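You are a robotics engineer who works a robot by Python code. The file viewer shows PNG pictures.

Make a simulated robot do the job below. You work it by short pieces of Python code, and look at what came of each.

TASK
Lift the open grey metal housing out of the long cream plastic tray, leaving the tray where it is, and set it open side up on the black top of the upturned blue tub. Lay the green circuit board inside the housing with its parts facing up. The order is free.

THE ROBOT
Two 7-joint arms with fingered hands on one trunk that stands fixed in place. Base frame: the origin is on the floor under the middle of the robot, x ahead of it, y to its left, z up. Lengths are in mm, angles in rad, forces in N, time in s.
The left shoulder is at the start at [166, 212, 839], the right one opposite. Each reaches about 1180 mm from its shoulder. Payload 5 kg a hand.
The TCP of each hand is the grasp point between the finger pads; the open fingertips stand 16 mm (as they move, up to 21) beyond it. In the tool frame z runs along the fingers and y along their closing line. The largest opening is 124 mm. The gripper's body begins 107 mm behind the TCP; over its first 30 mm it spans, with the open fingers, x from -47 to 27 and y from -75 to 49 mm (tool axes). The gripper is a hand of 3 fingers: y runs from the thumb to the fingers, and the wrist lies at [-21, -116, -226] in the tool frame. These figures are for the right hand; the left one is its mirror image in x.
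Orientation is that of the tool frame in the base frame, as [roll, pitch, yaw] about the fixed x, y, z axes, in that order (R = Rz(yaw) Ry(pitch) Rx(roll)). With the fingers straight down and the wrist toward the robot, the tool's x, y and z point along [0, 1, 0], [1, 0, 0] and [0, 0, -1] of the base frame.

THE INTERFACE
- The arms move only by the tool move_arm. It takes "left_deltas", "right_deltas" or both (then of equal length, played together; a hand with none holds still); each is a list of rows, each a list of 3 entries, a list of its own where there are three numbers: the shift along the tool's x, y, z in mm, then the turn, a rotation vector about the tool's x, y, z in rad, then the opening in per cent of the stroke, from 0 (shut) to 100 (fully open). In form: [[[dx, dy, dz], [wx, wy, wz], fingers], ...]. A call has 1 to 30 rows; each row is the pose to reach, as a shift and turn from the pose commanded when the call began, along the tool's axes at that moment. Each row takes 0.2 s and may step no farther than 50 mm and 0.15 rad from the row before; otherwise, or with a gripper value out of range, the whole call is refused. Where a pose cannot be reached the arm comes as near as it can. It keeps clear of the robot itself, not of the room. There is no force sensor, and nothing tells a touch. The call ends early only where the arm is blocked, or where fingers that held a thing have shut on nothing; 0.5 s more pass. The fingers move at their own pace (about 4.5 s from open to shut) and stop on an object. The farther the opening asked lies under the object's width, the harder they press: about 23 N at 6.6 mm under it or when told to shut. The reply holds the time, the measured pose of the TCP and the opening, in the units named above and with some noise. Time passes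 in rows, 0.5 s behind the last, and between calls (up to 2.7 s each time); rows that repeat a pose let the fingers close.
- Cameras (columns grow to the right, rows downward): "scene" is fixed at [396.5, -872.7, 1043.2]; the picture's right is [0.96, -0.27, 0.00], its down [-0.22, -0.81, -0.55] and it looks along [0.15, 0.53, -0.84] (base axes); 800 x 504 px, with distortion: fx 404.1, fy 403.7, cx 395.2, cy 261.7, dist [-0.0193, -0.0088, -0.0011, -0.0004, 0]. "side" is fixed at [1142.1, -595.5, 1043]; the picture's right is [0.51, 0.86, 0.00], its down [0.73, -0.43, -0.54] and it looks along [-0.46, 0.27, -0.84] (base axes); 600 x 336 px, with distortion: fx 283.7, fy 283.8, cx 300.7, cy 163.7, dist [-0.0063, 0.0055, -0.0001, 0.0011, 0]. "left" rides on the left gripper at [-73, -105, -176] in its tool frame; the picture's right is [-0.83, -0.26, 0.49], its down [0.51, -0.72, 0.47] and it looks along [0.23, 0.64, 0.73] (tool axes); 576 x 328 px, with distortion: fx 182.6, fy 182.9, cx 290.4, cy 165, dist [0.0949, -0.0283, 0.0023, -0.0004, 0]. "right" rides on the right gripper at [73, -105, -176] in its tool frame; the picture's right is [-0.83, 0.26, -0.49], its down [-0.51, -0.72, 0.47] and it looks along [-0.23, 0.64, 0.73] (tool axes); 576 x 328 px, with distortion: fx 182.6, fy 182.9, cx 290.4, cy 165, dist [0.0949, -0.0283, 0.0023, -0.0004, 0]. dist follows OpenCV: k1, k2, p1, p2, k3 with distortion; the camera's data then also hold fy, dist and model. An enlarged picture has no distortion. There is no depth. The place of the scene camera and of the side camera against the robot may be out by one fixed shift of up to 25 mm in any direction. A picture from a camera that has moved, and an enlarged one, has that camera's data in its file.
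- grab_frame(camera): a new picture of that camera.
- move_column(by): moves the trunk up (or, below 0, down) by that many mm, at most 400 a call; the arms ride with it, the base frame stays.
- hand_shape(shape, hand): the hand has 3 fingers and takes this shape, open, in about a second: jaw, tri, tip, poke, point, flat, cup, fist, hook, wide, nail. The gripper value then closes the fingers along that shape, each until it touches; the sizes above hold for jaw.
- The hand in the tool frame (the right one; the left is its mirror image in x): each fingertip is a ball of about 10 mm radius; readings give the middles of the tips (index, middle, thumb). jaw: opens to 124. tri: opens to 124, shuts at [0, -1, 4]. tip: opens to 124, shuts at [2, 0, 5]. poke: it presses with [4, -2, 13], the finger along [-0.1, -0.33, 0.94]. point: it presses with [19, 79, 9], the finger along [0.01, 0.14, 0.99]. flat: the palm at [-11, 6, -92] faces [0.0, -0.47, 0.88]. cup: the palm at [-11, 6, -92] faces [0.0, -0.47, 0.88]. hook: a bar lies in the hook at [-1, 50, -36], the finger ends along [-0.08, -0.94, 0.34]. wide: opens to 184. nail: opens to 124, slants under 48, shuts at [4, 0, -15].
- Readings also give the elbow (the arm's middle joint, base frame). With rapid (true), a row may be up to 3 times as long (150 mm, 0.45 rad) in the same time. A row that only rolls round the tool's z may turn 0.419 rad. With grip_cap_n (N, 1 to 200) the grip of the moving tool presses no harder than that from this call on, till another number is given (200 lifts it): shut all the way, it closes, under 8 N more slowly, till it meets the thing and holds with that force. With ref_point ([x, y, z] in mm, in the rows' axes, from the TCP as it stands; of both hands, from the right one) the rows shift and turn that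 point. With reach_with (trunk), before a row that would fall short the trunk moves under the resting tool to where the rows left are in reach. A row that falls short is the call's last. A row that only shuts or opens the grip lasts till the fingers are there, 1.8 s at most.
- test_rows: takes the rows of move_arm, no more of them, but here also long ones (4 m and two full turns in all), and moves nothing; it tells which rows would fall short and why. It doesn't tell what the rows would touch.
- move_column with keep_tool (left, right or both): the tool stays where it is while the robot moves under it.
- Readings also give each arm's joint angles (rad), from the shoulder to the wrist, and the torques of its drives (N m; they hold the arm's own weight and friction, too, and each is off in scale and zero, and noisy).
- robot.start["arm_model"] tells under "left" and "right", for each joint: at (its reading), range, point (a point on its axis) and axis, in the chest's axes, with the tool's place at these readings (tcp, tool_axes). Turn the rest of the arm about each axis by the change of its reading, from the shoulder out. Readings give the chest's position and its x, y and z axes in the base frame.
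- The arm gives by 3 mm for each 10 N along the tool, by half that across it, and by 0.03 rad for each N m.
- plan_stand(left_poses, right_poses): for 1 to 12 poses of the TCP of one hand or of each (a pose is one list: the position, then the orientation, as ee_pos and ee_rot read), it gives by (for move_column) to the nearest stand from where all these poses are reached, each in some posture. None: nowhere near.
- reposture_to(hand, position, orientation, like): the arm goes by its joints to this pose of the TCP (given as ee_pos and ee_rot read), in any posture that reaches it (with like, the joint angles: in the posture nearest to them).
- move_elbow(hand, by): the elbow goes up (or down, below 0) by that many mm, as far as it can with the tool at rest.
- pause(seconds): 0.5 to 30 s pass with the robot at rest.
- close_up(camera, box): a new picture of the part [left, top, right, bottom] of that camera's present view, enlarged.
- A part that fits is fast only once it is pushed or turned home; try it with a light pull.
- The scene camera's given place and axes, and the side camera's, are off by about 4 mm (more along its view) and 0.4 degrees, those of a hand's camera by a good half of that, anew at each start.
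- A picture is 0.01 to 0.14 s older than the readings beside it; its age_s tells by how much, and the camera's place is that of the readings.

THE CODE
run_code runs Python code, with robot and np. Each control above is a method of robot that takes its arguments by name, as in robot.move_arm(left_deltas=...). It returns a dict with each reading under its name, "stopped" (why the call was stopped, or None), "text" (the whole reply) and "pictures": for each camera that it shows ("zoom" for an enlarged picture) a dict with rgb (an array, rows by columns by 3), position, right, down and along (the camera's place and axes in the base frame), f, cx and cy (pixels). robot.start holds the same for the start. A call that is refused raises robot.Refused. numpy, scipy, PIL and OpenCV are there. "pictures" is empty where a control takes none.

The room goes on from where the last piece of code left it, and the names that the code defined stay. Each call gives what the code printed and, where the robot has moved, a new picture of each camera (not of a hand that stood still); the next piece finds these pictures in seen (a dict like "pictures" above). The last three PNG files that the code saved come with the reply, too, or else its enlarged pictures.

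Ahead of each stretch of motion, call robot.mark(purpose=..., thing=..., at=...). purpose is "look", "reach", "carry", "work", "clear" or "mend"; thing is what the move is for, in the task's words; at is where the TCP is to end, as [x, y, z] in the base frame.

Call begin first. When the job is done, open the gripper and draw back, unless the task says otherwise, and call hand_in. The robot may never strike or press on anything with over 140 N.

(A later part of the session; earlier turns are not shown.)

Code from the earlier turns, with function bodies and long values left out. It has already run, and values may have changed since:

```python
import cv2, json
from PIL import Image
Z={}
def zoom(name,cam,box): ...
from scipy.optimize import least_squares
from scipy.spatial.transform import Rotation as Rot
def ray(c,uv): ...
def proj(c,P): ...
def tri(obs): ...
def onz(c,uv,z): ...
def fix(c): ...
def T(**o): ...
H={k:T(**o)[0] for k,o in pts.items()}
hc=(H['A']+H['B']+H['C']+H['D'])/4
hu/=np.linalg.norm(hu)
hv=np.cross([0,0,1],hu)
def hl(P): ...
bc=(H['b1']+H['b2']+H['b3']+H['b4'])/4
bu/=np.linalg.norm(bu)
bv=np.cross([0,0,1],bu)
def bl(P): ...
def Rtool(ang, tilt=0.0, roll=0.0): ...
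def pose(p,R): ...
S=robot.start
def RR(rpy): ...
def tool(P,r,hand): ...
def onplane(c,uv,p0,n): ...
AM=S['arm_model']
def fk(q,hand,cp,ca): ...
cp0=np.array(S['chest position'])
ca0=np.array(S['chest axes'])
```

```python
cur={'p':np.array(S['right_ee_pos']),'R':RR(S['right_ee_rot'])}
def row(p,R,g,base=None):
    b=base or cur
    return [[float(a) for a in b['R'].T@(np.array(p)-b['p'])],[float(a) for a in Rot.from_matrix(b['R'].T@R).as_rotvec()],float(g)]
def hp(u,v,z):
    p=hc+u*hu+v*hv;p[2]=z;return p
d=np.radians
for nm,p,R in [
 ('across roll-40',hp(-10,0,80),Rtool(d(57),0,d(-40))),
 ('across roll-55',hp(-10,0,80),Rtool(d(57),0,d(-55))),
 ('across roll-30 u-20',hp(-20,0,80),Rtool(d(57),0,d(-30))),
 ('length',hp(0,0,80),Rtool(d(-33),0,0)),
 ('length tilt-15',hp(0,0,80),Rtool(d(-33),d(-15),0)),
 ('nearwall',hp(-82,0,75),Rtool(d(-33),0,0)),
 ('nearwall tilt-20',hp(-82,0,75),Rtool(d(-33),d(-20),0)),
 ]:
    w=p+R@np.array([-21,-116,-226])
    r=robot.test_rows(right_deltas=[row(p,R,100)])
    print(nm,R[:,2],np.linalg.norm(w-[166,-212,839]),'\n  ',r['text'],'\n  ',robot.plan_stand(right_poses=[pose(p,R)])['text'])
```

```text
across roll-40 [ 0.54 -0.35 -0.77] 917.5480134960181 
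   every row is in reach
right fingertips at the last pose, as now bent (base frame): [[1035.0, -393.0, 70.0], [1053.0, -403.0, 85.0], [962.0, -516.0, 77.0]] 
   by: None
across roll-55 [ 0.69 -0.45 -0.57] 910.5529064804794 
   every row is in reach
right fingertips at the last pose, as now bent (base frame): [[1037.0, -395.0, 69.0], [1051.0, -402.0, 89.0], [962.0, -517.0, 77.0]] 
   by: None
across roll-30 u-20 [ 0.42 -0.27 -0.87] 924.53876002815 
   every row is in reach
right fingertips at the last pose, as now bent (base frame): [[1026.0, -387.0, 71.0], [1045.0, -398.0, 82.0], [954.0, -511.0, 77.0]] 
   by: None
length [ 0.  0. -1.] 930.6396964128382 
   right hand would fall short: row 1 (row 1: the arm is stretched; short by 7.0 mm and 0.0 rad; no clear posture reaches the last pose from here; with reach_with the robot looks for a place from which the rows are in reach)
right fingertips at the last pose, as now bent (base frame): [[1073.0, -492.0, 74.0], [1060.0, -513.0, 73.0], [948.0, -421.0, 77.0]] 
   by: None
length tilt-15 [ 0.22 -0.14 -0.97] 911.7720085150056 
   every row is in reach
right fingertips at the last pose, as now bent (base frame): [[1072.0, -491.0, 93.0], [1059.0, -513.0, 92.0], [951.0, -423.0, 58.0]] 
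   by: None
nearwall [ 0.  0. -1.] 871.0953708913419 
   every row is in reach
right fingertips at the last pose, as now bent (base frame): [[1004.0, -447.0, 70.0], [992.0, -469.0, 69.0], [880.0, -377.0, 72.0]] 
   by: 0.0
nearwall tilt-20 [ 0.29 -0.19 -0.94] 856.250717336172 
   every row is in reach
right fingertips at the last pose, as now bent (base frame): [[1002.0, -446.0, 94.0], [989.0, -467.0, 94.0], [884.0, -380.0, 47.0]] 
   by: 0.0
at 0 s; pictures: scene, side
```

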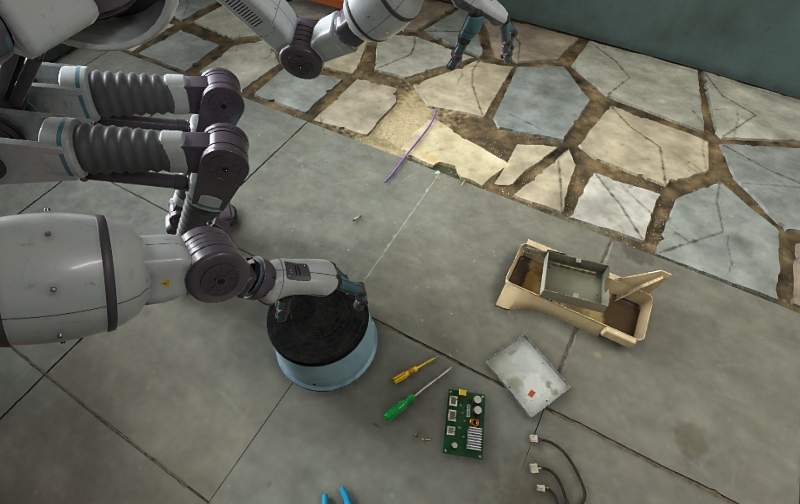

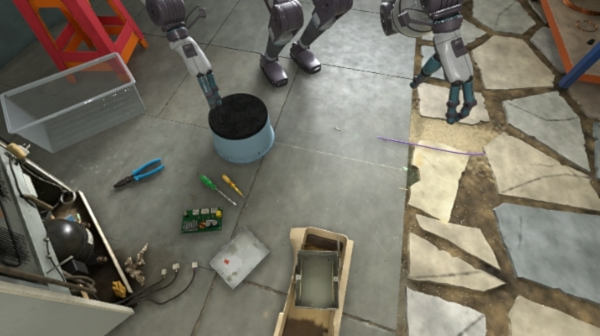

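```python
for u in (-90,-80,-70,-60,-50,-40,-30):
    R=Rtool(d(57),0,d(-30));p=hp(u,0,82);w=p+R@np.array([-21,-116,-226])
    print(u,np.linalg.norm(w-[166,-212,839]),robot.plan_stand(right_poses=[pose(p,R)])['text'])
for roll in (-15,-20,-25,-30,-35):
    R=Rtool(d(57),0,d(roll));p=hp(-10,0,84);w=p+R@np.array([-21,-116,-226])
    print(roll,np.linalg.norm(w-[166,-212,839]),robot.test_rows(right_deltas=[row(p,R,100)])['text'])
Z['scene0']=S['pictures']['scene'];Z['side0']=S['pictures']['side'];Z['right0']=S['pictures']['right'];Z['left0']=S['pictures']['left']
print('knee',T(scene0=(224,150),side0=(287,12)))
def bp(u,v,z):
    p=bc+u*bu+v*bv;p[2]=z;return p
for a in (-25,65,-115,155):
    for t in (0,-10,10):
        R=Rtool(d(a),d(t));p=bp(-35,-23,22);w=p+R@np.array([-21,-116,-226])
        print(a,t,np.linalg.norm(w-[166,-212,839]),robot.test_rows(right_deltas=[row(p,R,100)])['text'].split('\n')[0])
```

```text
-90 869.1453653567494 by: 0.0
-80 876.7510481061082 by: None
-70 884.4043953922894 by: None
-60 892.1041804762732 by: None
-50 899.8492112889163 by: None
-40 907.638329562677 by: None
-30 915.4704099671208 by: None
-15 965.9078728033722 right hand would fall short: row 1 (row 1: the arm is stretched; short by 45.0 mm and 0.07 rad; no clear posture reaches the last pose from here; with reach_with the robot looks for a place from which the rows are in reach)
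right fingertips at the last pose, as now bent (base frame): [[1033.0, -392.0, 76.0], [1054.0, -404.0, 82.0], [962.0, -516.0, 81.0]]
-20 952.3772152359782 right hand would fall short: row 1 (row 1: the arm is stretched; short by 31.0 mm and 0.052 rad; no clear posture reaches the last pose from here; with reach_with the robot looks for a place from which the rows are in reach)
right fingertips at the last pose, as now bent (base frame): [[1033.0, -392.0, 76.0], [1054.0, -404.0, 83.0], [962.0, -516.0, 81.0]]
-25 940.3830268661442 right hand would fall short: row 1 (row 1: the arm is stretched; short by 18.0 mm and 0.035 rad; no clear posture reaches the last pose from here; with reach_with the robot looks for a place from which the rows are in reach)
right fingertips at the last pose, as now bent (base frame): [[1034.0, -392.0, 75.0], [1053.0, -404.0, 85.0], [962.0, -516.0, 81.0]]
-30 930.0776456610884 right hand would fall short: row 1 (row 1: the arm is stretched; short by 8.0 mm and 0.017 rad; no clear posture reaches the last pose from here; with reach_with the robot looks for a place from which the rows are in reach)
right fingertips at the last pose, as now bent (base frame): [[1034.0, -393.0, 75.0], [1053.0, -404.0, 86.0], [962.0, -516.0, 81.0]]
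-35 921.5973252334175 every row is in reach
right fingertips at the last pose, as now bent (base frame): [[1035.0, -393.0, 74.0], [1053.0, -404.0, 88.0], [962.0, -516.0, 81.0]]
knee (array([ 209.65, -112.04,  431.58]), array([4.29, 4.29]))
-25 0 849.5881365707072 every row is in reach
-25 -10 844.3836540615614 every row is in reach
-25 10 863.8798361172978 every row is in reach
65 0 976.1798890429941 right hand would fall short: row 1 (row 1: the arm is stretched; short by 47.0 mm and 0.105 rad; no clear posture reaches the last pose from here; with reach_with the robot looks for a place from which the rows are in reach)
65 -10 1007.160628944098 right hand would fall short: row 1 (row 1: the arm is stretched; short by 70.0 mm and 0.175 rad; no clear posture reaches the last pose from here; with reach_with the robot looks for a place from which the rows are in reach)
65 10 948.9715274637466 right hand would fall short: row 1 (row 1: the arm is stretched; short by 24.0 mm and 0.052 rad; no clear posture reaches the last pose from here; it does with the tool turned by [-0.489, -0.175, 0.07] rad about the base axes; with reach_with the robot looks for a place from which the rows are in reach)
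-115 0 870.63646484616 every row is in reach
-115 -10 879.5515590603092 every row is in reach
-115 10 869.356449825279 every row is in reach
155 0 994.5526772826688 right hand would fall short: row 1 (row 1: joint 7 at its end (1 is at the shoulder); short by 87.0 mm and 0.471 rad; no clear posture reaches the last pose from here; with reach_with the robot looks for a place from which the rows are in reach)
155 -10 1036.8219337447183 right hand would fall short: row 1 (row 1: the arm is stretched; short by 126.0 mm and 0.698 rad; no clear posture reaches the last pose from here; with reach_with the robot looks for a place from which the rows are in reach)
155 10 953.9597609646016 right hand would fall short: row 1 (row 1: joint 7 at its end (1 is at the shoulder); short by 54.0 mm and 0.279 rad; no clear posture reaches the last pose from here; it does with the tool turned by [-0.227, -0.471, 0.0] rad about the base axes; with reach_with the robot looks for a place from which the rows are in reach)
at 0 s; pictures: scene, side
```

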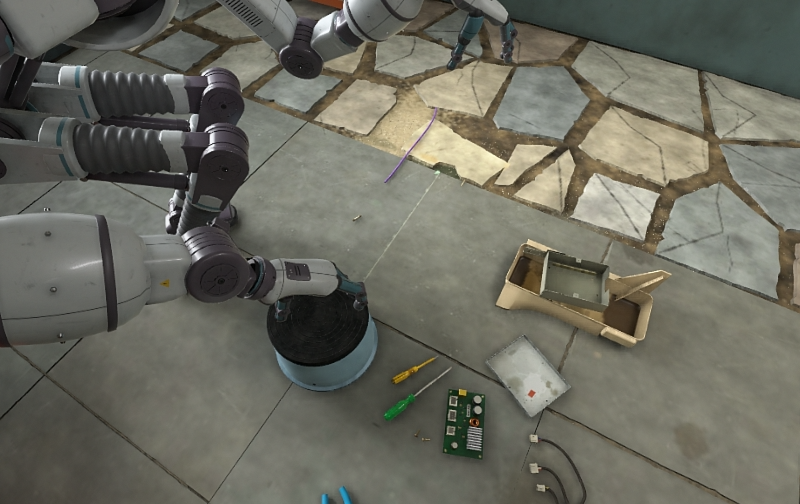

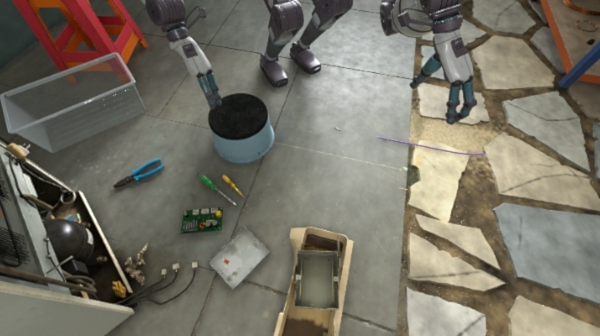

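```python
last=S
def upd(r,show=True):
    global last
    last=r
    cur['p']=np.array(r['right_ee_pos'],float);cur['R']=RR(r['right_ee_rot'])
    if show:
        print('stopped',r['stopped'],'t',r['time'])
        for k in ('right_ee_pos','right_ee_rot','right_opening','right_fingertips','right_joint angles','right_joint torques','right_elbow','chest position','trunk travel left (down, up)'):
            print(' ',k,np.array(r[k]).tolist())
    return r
def tips(r=None):
    r=r or last
    return np.array(r['right_ee_pos'])+np.array(r['right_fingertips'])@RR(r['right_ee_rot']).T
gp=hp(-4,0,85)
robot.mark(purpose='reach',thing='open grey metal housing',at=[float(a) for a in gp])
r=upd(robot.move_column(by=-39));print(r['text'])
r=upd(robot.hand_shape(shape='wide',hand='right'))
for roll in (-15,-20,-25,-30,-35):
    R=Rtool(d(57),0,d(roll));w=gp+R@np.array([-21,-116,-226])
    sh=fk(r['right_joint angles'],'right',np.array(r['chest position']),r['chest axes'])[2][1]
    print(roll,sh,np.linalg.norm(w-sh),robot.test_rows(right_deltas=[row(gp,R,100)])['text'])
```

```text
stopped None t 1.1
  right_ee_pos [341.1, -494.4, 307.1]
  right_ee_rot [3.14, 0.001, 1.572]
  right_opening 123.5
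  right_fingertips [[8.6, 70.4, 3.4], [-16.9, 72.2, 5.3], [-0.1, -71.9, 2.1]]
  right_joint angles [-0.614, 0.73, 0.698, 2.363, 0.698, -0.496, 0.291]
  right_joint torques [-13.26, 4.47, 9.09, 9.36, 0.07, 1.38, 0.01]
  right_elbow [-162.7, -547.9, 744.5]
  chest position [157.9, -0.1, 826.5]
  trunk travel left (down, up) [0.0, 563.0]
time: 1.1
left_ee_pos: [838.5, -15.4, 444.1]
left_ee_rot: [-3.14, 0.002, 1.57]
left_opening: 123.6
left_shape: jaw
left_fingertips: [[-8.3, 71.7, 3.7], [15.8, 71.7, 4.8], [-0.2, -72.3, 1.8]]
left_joint angles: [1.269, -0.106, -0.361, 1.866, -0.171, -1.707, 0.316]
left_joint torques: [32.83, -8.95, -1.73, 11.82, -0.52, 1.61, 0.13]
left_elbow: [403.4, 150.1, 398.5]
right_ee_pos: [341.1, -494.4, 307.1]
right_ee_rot: [3.14, 0.001, 1.572]
right_opening: 123.5
right_shape: jaw
right_fingertips: [[8.6, 70.4, 3.4], [-16.9, 72.2, 5.3], [-0.1, -71.9, 2.1]]
right_joint angles: [-0.614, 0.73, 0.698, 2.363, 0.698, -0.496, 0.291]
right_joint torques: [-13.26, 4.47, 9.09, 9.36, 0.07, 1.38, 0.01]
right_elbow: [-162.7, -547.9, 744.5]
trunk travel left (down, up): [0.0, 563.0]
chest position: [157.9, -0.1, 826.5]
chest axes: [[0.675, -0.0001, -0.7378], [0.0, 1.0, -0.0002], [0.7378, 0.0001, 0.675]]
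stopped None t 2.0
  right_ee_pos [341.3, -494.6, 306.9]
  right_ee_rot [3.14, 0.001, 1.572]
  right_opening 177.7
  right_fingertips [[8.4, 99.1, -18.6], [-15.5, 99.4, -16.9], [-0.1, -102.2, -17.7]]
  right_joint angles [-0.614, 0.731, 0.698, 2.361, 0.698, -0.494, 0.291]
  right_joint torques [-13.42, 3.7, 9.34, 9.62, 0.02, 1.36, 0.01]
  right_elbow [-162.7, -547.9, 744.5]
  chest position [157.9, -0.2, 826.5]
  trunk travel left (down, up) [0.0, 563.0]
-15 [ 171.4  -211.9   811.74] 951.5159197473407 right hand would fall short: row 1 (row 1: the arm is stretched; short by 31.0 mm and 0.052 rad; no clear posture reaches the last pose from here; with reach_with the robot looks for a place from which the rows are in reach)
right fingertips at the last pose, as now bent (base frame): [[1049.0, -368.0, 99.0], [1070.0, -381.0, 106.0], [946.0, -542.0, 102.0]]
-20 [ 171.4  -211.9   811.74] 937.6200967245508 right hand would fall short: row 1 (row 1: the arm is stretched; short by 17.0 mm and 0.017 rad; no clear posture reaches the last pose from here; with reach_with the robot looks for a place from which the rows are in reach)
right fingertips at the last pose, as now bent (base frame): [[1048.0, -367.0, 99.0], [1068.0, -380.0, 107.0], [945.0, -542.0, 101.0]]
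-25 [ 171.4  -211.9   811.74] 925.2247217207977 right hand would fall short: row 1 (row 1: the arm is stretched; short by 4.0 mm and 0.0 rad; no clear posture reaches the last pose from here; with reach_with the robot looks for a place from which the rows are in reach)
right fingertips at the last pose, as now bent (base frame): [[1047.0, -366.0, 98.0], [1067.0, -378.0, 107.0], [943.0, -541.0, 101.0]]
-30 [ 171.4  -211.9   811.74] 914.4869048287204 every row is in reach
right fingertips at the last pose, as now bent (base frame): [[1046.0, -365.0, 96.0], [1065.0, -377.0, 108.0], [942.0, -541.0, 101.0]]
-35 [ 171.4  -211.9   811.74] 905.5486345925175 every row is in reach
right fingertips at the last pose, as now bent (base frame): [[1046.0, -365.0, 95.0], [1063.0, -376.0, 108.0], [941.0, -540.0, 100.0]]
at 2 s; pictures: scene, right, left, side
```

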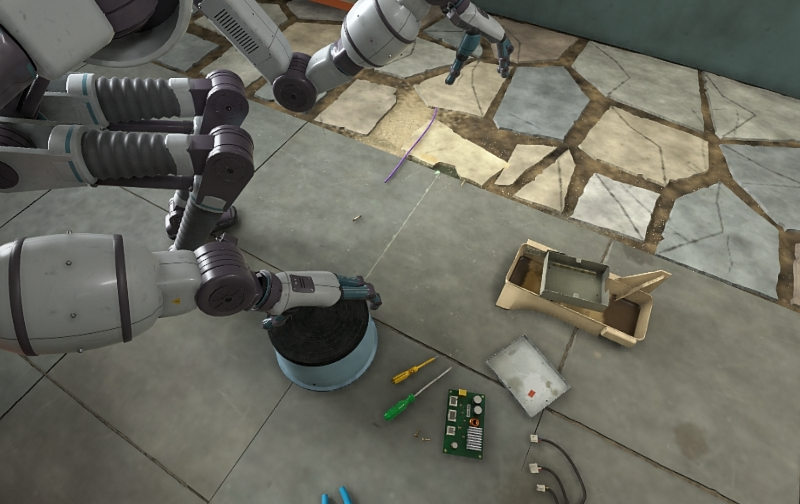

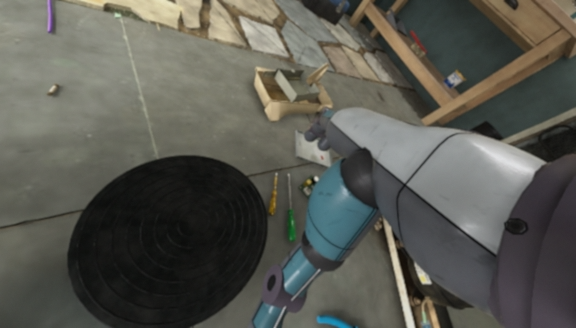

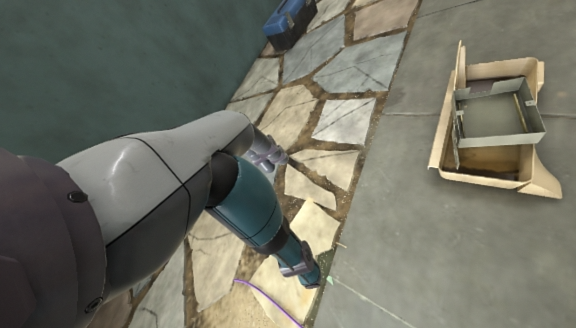

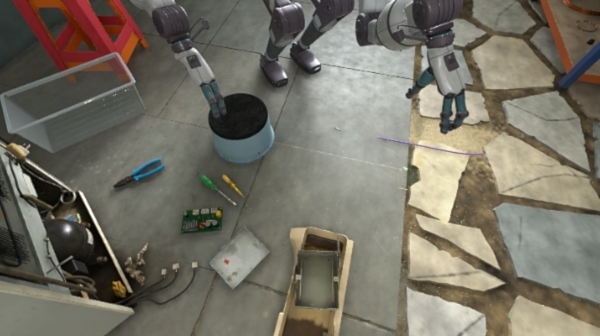

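```python
from scipy.spatial.transform import Slerp
from scipy.special import comb
def bez(ctrl,n,ease=True):
    ctrl=np.array(ctrl,float);k=len(ctrl)-1
    t=np.linspace(0,1,400)
    P=sum(comb(k,i)*((t**i)*(1-t)**(k-i))[:,None]*ctrl[i] for i in range(k+1))
    s=np.r_[0,np.cumsum(np.linalg.norm(np.diff(P,axis=0),axis=1))];s/=max(s[-1],1e-9)
    x=np.arange(1,n+1)/n
    e=(3*x**2-2*x**3) if ease else x
    return np.stack([np.interp(e,s,P[:,j]) for j in range(3)],1),e
def path(via,R1,g,n,ease=True,rspan=(0,1),base=None):
    b=base or cur
    P,e=bez([b['p']]+list(via),n,ease)
    sl=Slerp([0,1],Rot.from_matrix([b['R'],R1]))
    f=np.clip((e-rspan[0])/(rspan[1]-rspan[0]),0,1)
    return [row(p,sl(x).as_matrix(),g,b) for p,x in zip(P,f)]
Rg=Rtool(d(57),0,d(-33))
pre=gp-65*Rg[:,2]
rows=path([pre-170*Rg[:,2],pre],Rg,81,24)
t=robot.test_rows(right_deltas=rows)['text'];print(t)
if t.startswith('every'):
    r=upd(robot.move_arm(right_deltas=rows))
    print([hl(p) for p in tips()],pre)
    zoom('a_scene','scene',[490,190,650,330]);zoom('a_side','side',[270,205,370,320]);zoom('a_left','left',[430,60,576,220])
```

```text
every row is in reach
right fingertips at the last pose, as now bent (base frame): [[1016.0, -346.0, 150.0], [1034.0, -357.0, 163.0], [912.0, -521.0, 155.0]]
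stopped None t 7.6
  right_ee_pos [976.1, -440.0, 140.3]
  right_ee_rot [3.139, 0.575, 2.566]
  right_opening 148.5
  right_fingertips [[8.3, 82.9, -4.2], [-15.1, 84.5, -1.2], [-0.2, -85.0, -4.6]]
  right_joint angles [1.412, 0.649, -0.7, 0.953, 1.375, -0.49, -1.459]
  right_joint torques [36.15, 18.92, 9.71, 10.41, 0.7, 1.2, 0.07]
  right_elbow [412.1, -482.8, 497.8]
  chest position [157.9, -0.1, 826.6]
  trunk travel left (down, up) [0.0, 563.0]
[array([-49.41,  82.74, 139.49]), array([-28.14,  84.35, 149.7 ]), array([-42.31, -85.16, 144.08])] [ 976.76 -440.22  139.51]
a_scene 1442.8 -229.5 258.0 (506, 800, 3)
a_side 817.2 244.5 -119.1 (332, 600, 3)
a_left 391.3 -93.2 214.6 (326, 576, 3)
at 8 s; pictures: scene, right, side, 096_zoom.png, 097_zoom.png, 098_zoom.png
```

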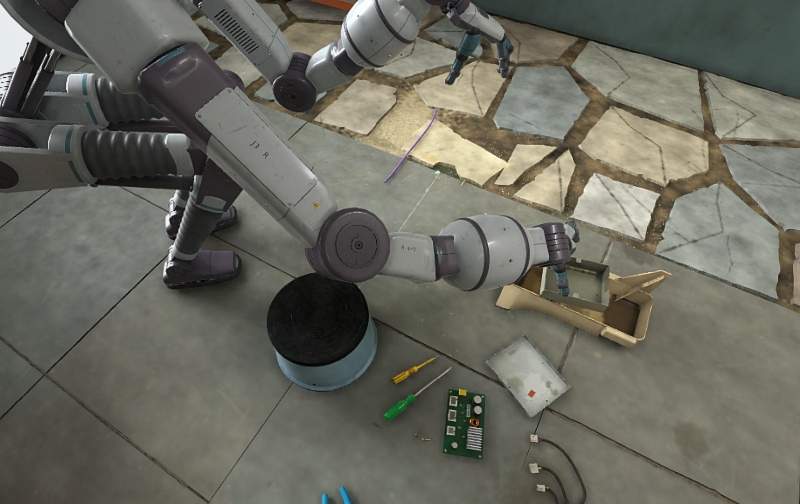

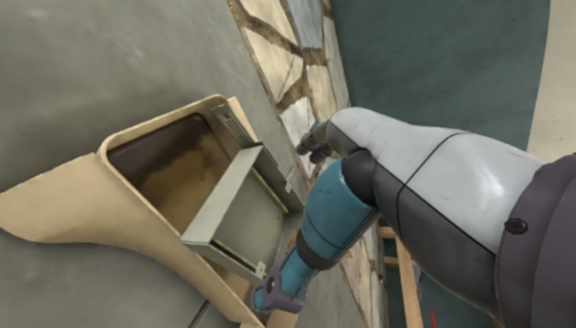

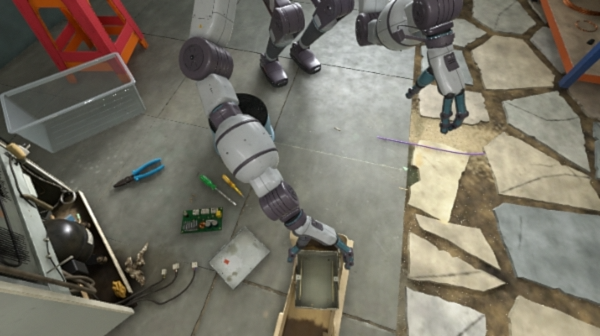

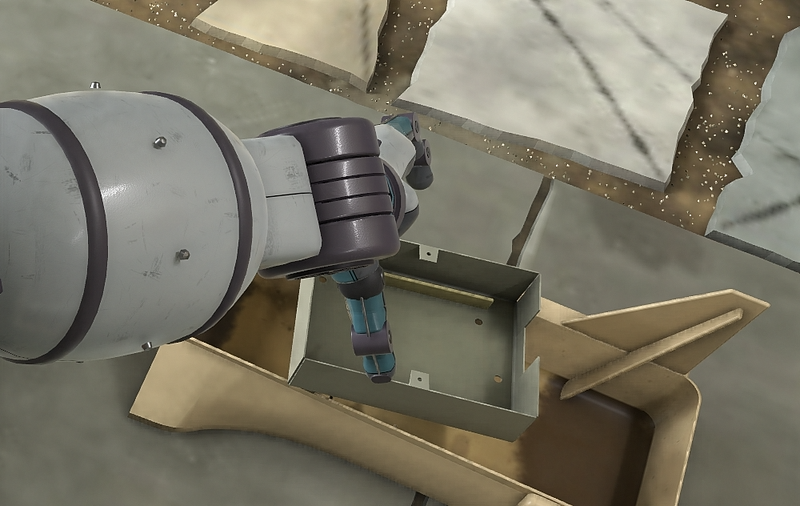

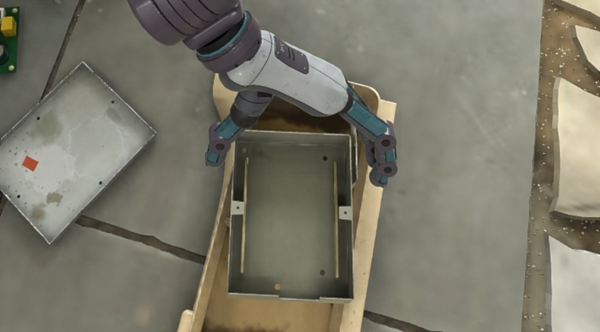

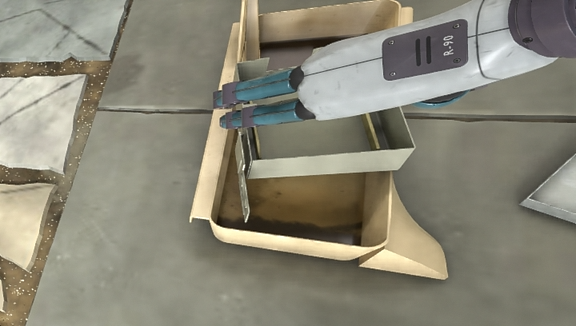

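```python
def overlay(c,lines,dots=(),name='ov.png',s=2):
    c=fix(c);im=cv2.resize(np.ascontiguousarray(c['rgb']),None,fx=s,fy=s,interpolation=cv2.INTER_CUBIC)
    for a,b in lines:
        P=np.linspace(a,b,10);uv=(proj(c,P)+0.5)*s-0.5
        cv2.polylines(im,[np.round(uv*16).astype(np.int32)],False,(255,40,40),1,cv2.LINE_AA,4)
    for p in dots:
        uv=(proj(c,p)[0]+0.5)*s-0.5;rad=10*c['f']/((p-c['position'])@c['along'])*s
        cv2.circle(im,tuple(np.round(uv).astype(int).tolist()),int(rad),(255,255,0),1,cv2.LINE_AA)
    Image.fromarray(im).save(name)
def box(f,u0,u1,v0,v1,z0,z1):
    c=[(u0,v0),(u1,v0),(u1,v1),(u0,v1)];L=[]
    for i in range(4):
        a,b=c[i],c[(i+1)%4]
        L+=[(f(*a,z1),f(*b,z1)),(f(*a,z0),f(*b,z0)),(f(*a,z0),f(*a,z1))]
    return L
zoom('a_right','right',[160,90,360,328]);zoom('a_side2','side',[280,215,365,312])
overlay(Z['a_right'],box(hp,-82.4,82.4,-64.2,64.2,52,93.7),tips(),'ov1.png')
overlay(Z['a_side2'],box(hp,-82.4,82.4,-64.2,64.2,52,93.7),tips(),'ov2.png')
overlay(Z['a_left'],box(hp,-82.4,82.4,-64.2,64.2,52,93.7),tips(),'ov3.png')
```

```text
a_right 262.2 328.5 105.9 (326, 576, 3)
a_side2 969.1 225.8 -175.4 (332, 600, 3)
at 8 s; pictures: ov1.png, ov2.png, ov3.png
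```

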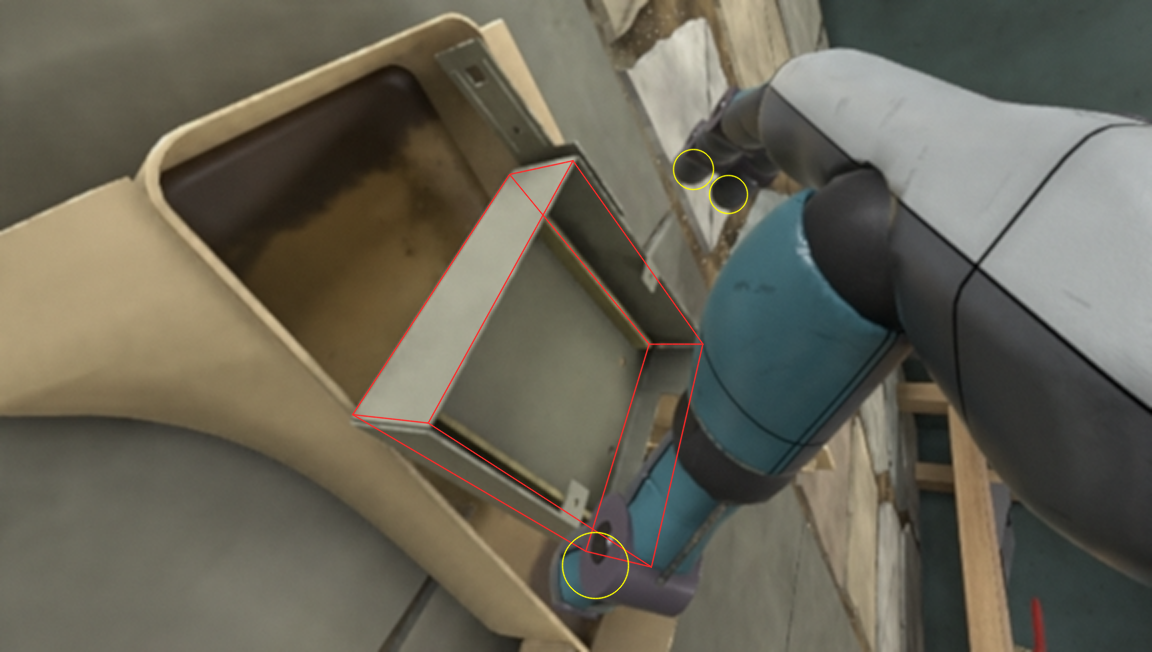

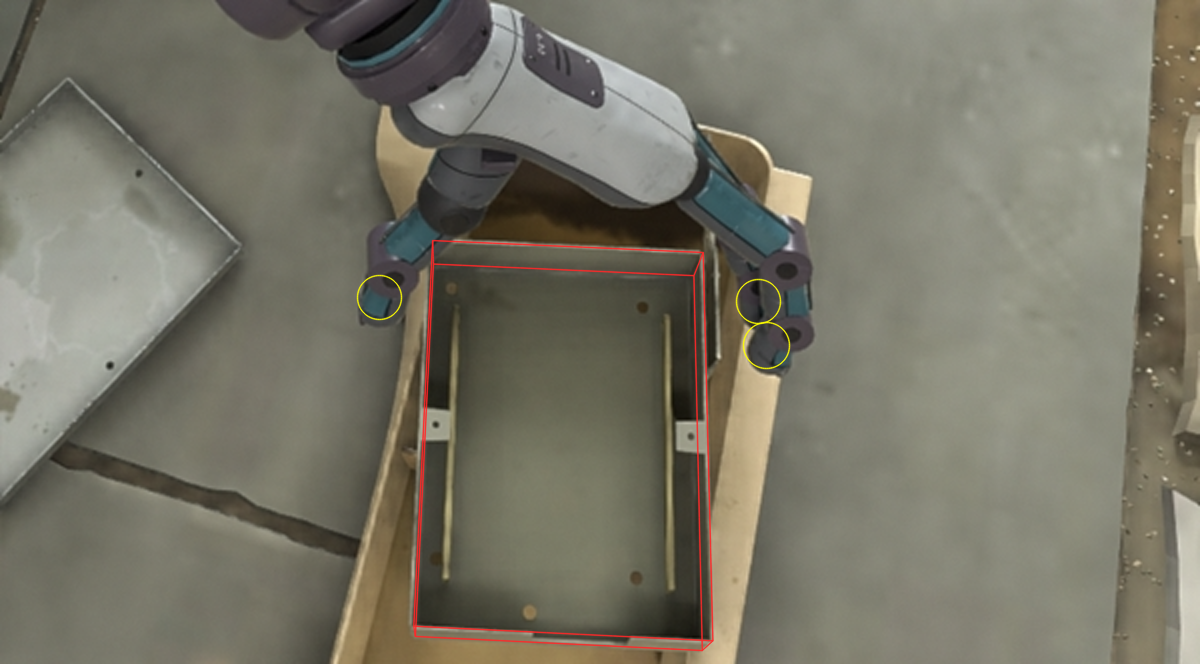

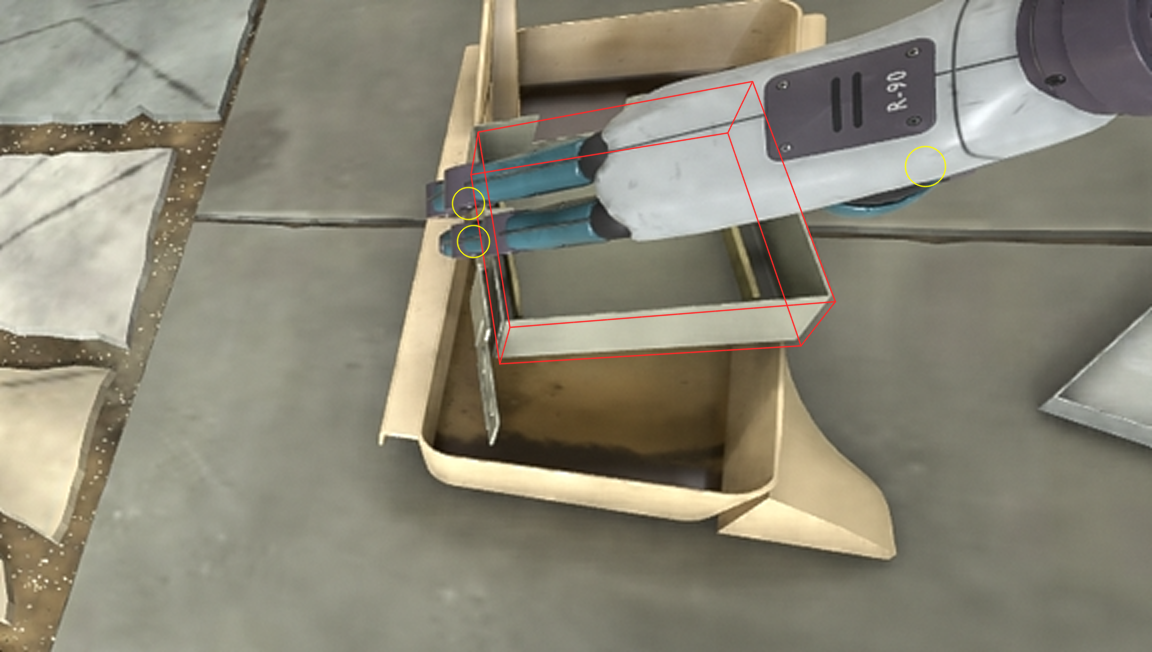

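```python
gp=hp(-3,0,81)
rows=path([gp],Rg,81,7)
t=robot.test_rows(right_deltas=rows)['text'];print(t)
if t.startswith('every'):
    rows+= [row(gp,Rg,60)]
    r=upd(robot.move_arm(right_deltas=rows))
    print([hl(p) for p in tips()],gp)
    zoom('g_right','right',[160,90,360,328]);zoom('g_side','side',[280,225,365,317]);zoom('g_scene','scene',[490,210,650,340])
```

```text
every row is in reach
right fingertips at the last pose, as now bent (base frame): [[1045.0, -386.0, 78.0], [1064.0, -397.0, 90.0], [959.0, -530.0, 84.0]]
stopped stopped in row 8 (right hand): the held thing left the tool; the commanded pose is now the measured one t 11.3
  right_ee_pos [1005.7, -463.3, 80.2]
  right_ee_rot [-3.134, 0.577, 2.565]
  right_opening 110.4
  right_fingertips [[7.6, 54.7, 7.3], [-14.9, 58.7, 5.1], [-2.7, -61.6, 4.8]]
  right_joint angles [1.552, 0.436, -0.536, 0.436, 1.635, -0.545, -2.047]
  right_joint torques [40.58, 9.46, 3.82, 12.0, 1.46, -0.23, 0.26]
  right_elbow [484.6, -397.6, 502.2]
  chest position [157.6, -0.0, 826.7]
  trunk travel left (down, up) [0.0, 563.0]
[array([-4.65, 51.05, 69.59]), array([13.03, 55.04, 83.68]), array([  1.99, -65.23,  78.04])] [1007.28 -460.04   81.  ]
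g_right 262.2 328.5 105.9 (326, 576, 3)
g_side 1021.1 221.8 -220.8 (332, 600, 3)
g_scene 1553.4 -277.9 200.0 (506, 800, 3)
at 11 s; pictures: scene, right, side, 104_zoom.png, 105_zoom.png, 106_zoom.png
```

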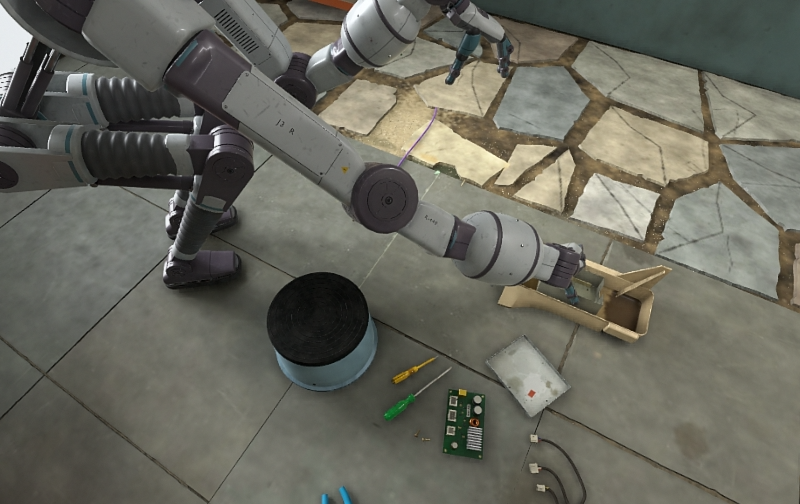

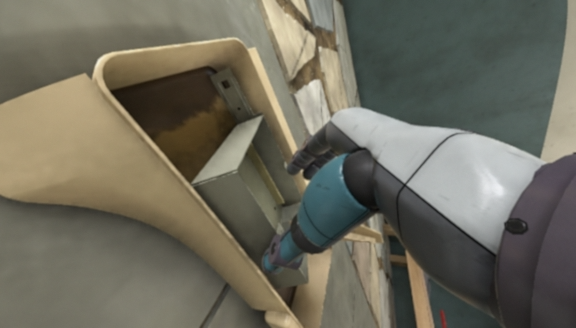

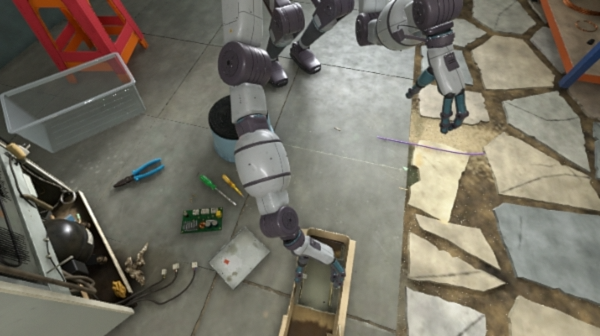

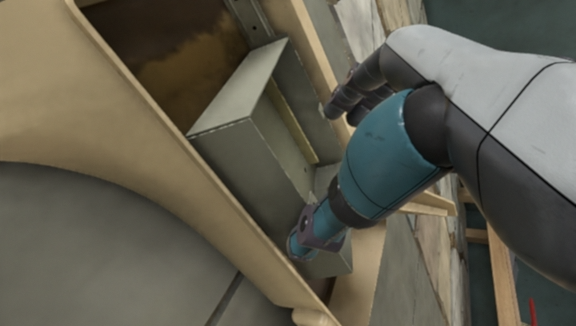

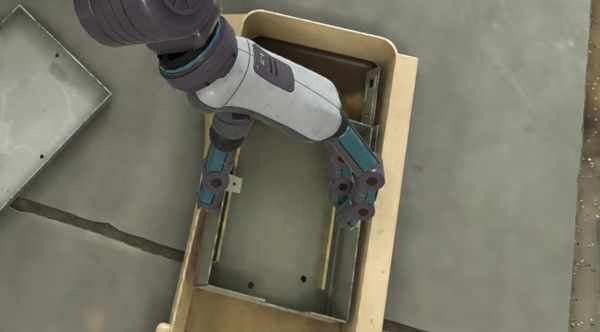

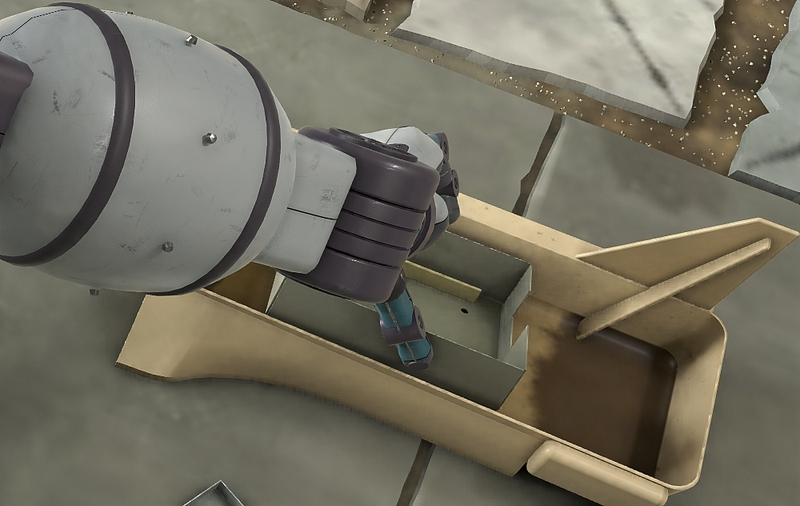

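```python
zoom('g_left','left',[430,60,576,220])
zoom('g_right2','right',[180,60,320,300])
zoom('g_side2','side',[285,232,360,317])
for n in ('g_left','g_right2','g_side2'):
    overlay(Z[n],[],tips(),n+'.png')
```

```text
g_left 391.3 -93.2 214.6 (326, 576, 3)
g_right2 257.9 342.7 144.4 (326, 576, 3)
g_side2 1104.7 215.2 -266.0 (332, 600, 3)
at 11 s; pictures: g_left.png, g_right2.png, g_side2.png
```

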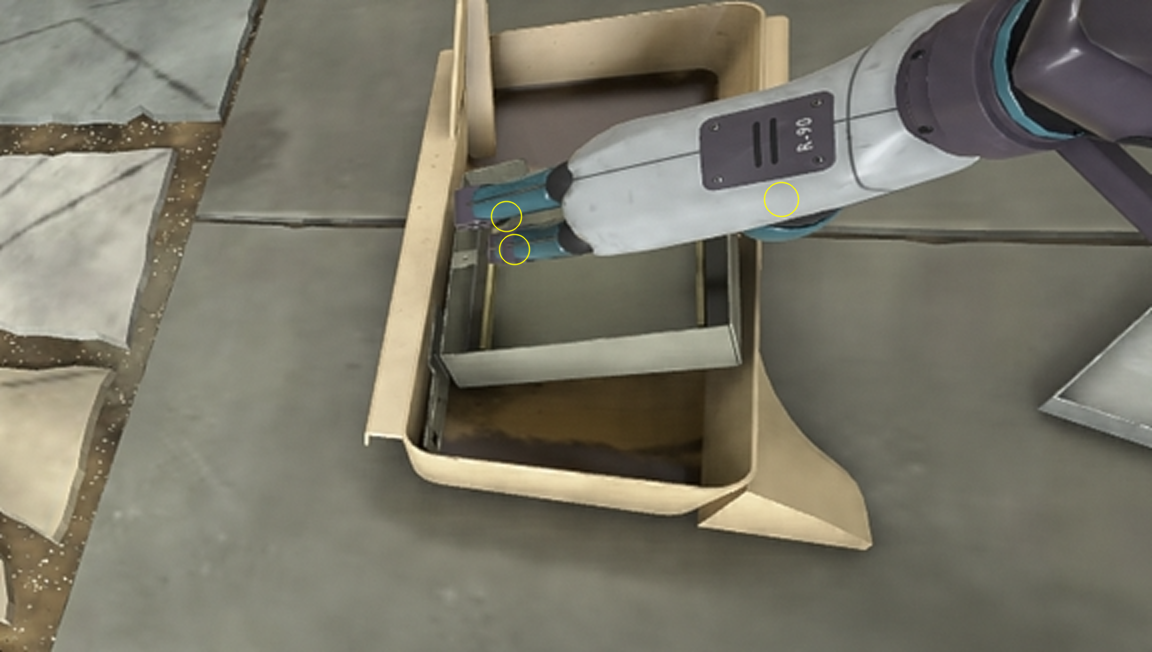

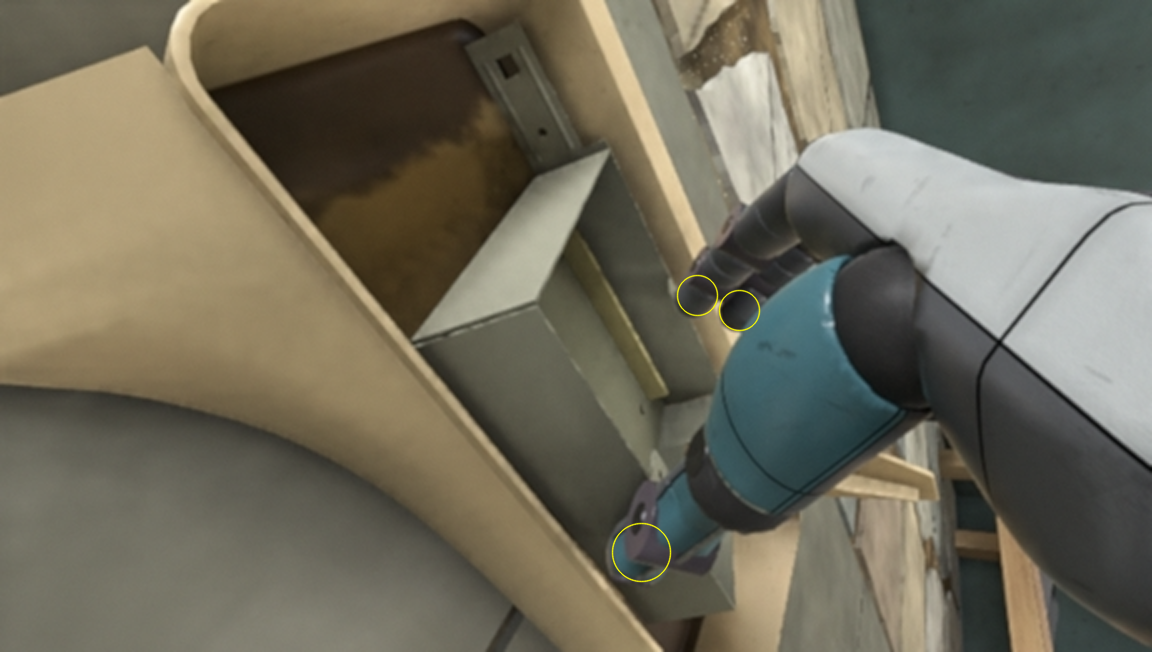

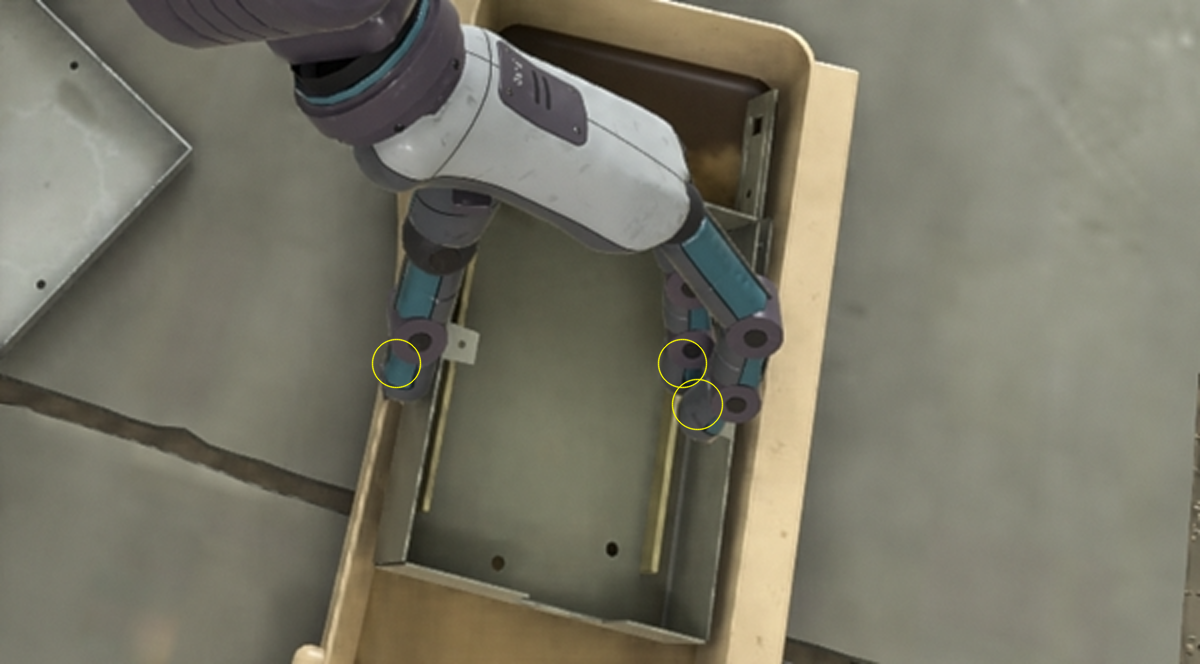

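```python
def h2(*uv): return ((uv[0]+0.5)/2-0.5,(uv[1]+0.5)/2-0.5)
obs={
 'A':dict(g_left=h2(441,356),g_right2=h2(609,149),g_side2=h2(773,220)),
 'B':dict(g_scene=(531,264),g_side2=h2(706,642)),
 'C':dict(g_scene=(526,371),g_side2=h2(406,563),g_right2=h2(735,608)),
 'D':dict(g_left=h2(729,324),g_right2=h2(535,303)),
 'Dbot':dict(g_left=h2(741,365),g_right2=h2(412,341)),
 'Cbot':dict(g_scene=(498,409),g_side2=h2(375,565)),
 'flange':dict(g_left=h2(365,432),g_side2=h2(858,72)),
 'skirt':dict(g_left=h2(871,545),g_scene=(116,362)),
 'T2':dict(g_side2=h2(461,344),g_right2=h2(657,465)),
}
for k,o in obs.items():
    P,e=T(**o);print(k,P,hl(P),e)
print('fin',onz(fix(Z['g_scene']),(799,233),144.8),'was [1215.9 -542.1]')
MODEL={'A':(-82.4,64.2,42),'B':(82.4,64.2,42),'C':(82.4,-64.2,42),'D':(-82.4,-64.2,42),'Abot':(-82.4,64.2,0),'Bbot':(82.4,64.2,0),'Dbot':(-82.4,-64.2,0),'Cbot':(82.4,-64.2,0),'T1':(0,57.5,42),'T2':(0,-57.5,42),'hole1':(-66.1,39.6,1),'hole2':(53.9,36.1,1),'hole3':(69.7,-12.4,1)}
def fitpose(obs,model,x0):
    def f(x):
        R=Rot.from_euler('xyz',x[3:]).as_matrix();res=[]
        for k,o in obs.items():
            if k not in model: continue
            P=R@np.array(model[k])+x[:3]
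            for n,uv in o.items():
                oo,dd=ray(fix(Z[n]),uv);res+=list((P-oo)-dd*((P-oo)@dd))
        return res
    s=least_squares(f,x0,loss='soft_l1');print('fit',s.x[:3],np.degrees(s.x[3:]),'rms',np.sqrt(np.mean(s.fun**2)*3))
    return s.x[:3],Rot.from_euler('xyz',s.x[3:]).as_matrix()
obs['hole2']=dict(g_scene=(464,311),g_side2=h2(612,549));obs['hole3']=dict(g_side2=h2(498,563))
Hp,HR=fitpose(obs,MODEL,[1010,-460,30,0,0,d(-40)])
def hq(u,v,w): return Hp+HR@np.array([u,v,w])
def hloc(P): return HR.T@(P-Hp)
print([hloc(p) for p in tips()])
for k in MODEL: print(k,hq(*MODEL[k]))
for n in ('g_left','g_right2','g_scene'):
    overlay(Z[n],box(hq,-82.4,82.4,-64.2,64.2,0,42),tips(),n+'.png')
```

```text
A [1001.95 -346.07   41.19] [-69.49  92.73  41.19] [2.36 2.15 1.38]
B [1121.1  -459.47   36.97] [92.19 62.4  36.97] [0.93 0.93]
C [1039.74 -551.78   82.14] [ 74.14 -59.31  82.14] [1.44 2.07 2.12]
D [ 922.12 -440.1    80.48] [-85.31 -29.6   80.48] [1.9 1.9]
Dbot [ 910.99 -449.35   42.24] [-89.62 -43.42  42.24] [2.12 2.12]
Cbot [1031.62 -559.19   41.83] [ 71.36 -69.95  41.83] [0.56 0.56]
flange [ 972.62 -276.47   53.63] [-131.96  135.17   53.63] [2.87 2.87]
skirt [ 810.49 -435.84   -1.79] [-181.29  -86.75   -1.79] [2.06 2.06]
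T2 [ 983.51 -490.45   79.41] [ -6.41 -38.45  79.41] [0.77 0.77]
fin [1225.99 -529.84  144.8 ] was [1215.9 -542.1]
fit [1010.51 -459.13   20.7 ] [-19.23   1.42 -42.37] rms 2.353938062854794
[array([-12.94,  28.61,  61.44]), array([ 3.49, 30.28, 77.38]), array([ 12.39, -81.68,  32.59])]
A [1000.16 -348.92   41.24]
B [1121.88 -459.94   37.17]
C [1040.96 -550.22   79.44]
D [ 919.23 -439.2    83.52]
Abot [ 990.11 -358.48    1.6 ]
Bbot [1111.83 -469.5    -2.48]
Dbot [ 909.19 -448.76   43.87]
Cbot [1030.91 -559.78   39.8 ]
T1 [1056.8  -409.14   41.41]
T2 [ 984.32 -490.     79.27]
hole1 [ 986.89 -386.53   10.24]
hole2 [1073.31 -469.83    8.42]
hole3 [1054.42 -514.57   24.  ]
at 11 s; pictures: g_left.png, g_right2.png, g_scene.png
```

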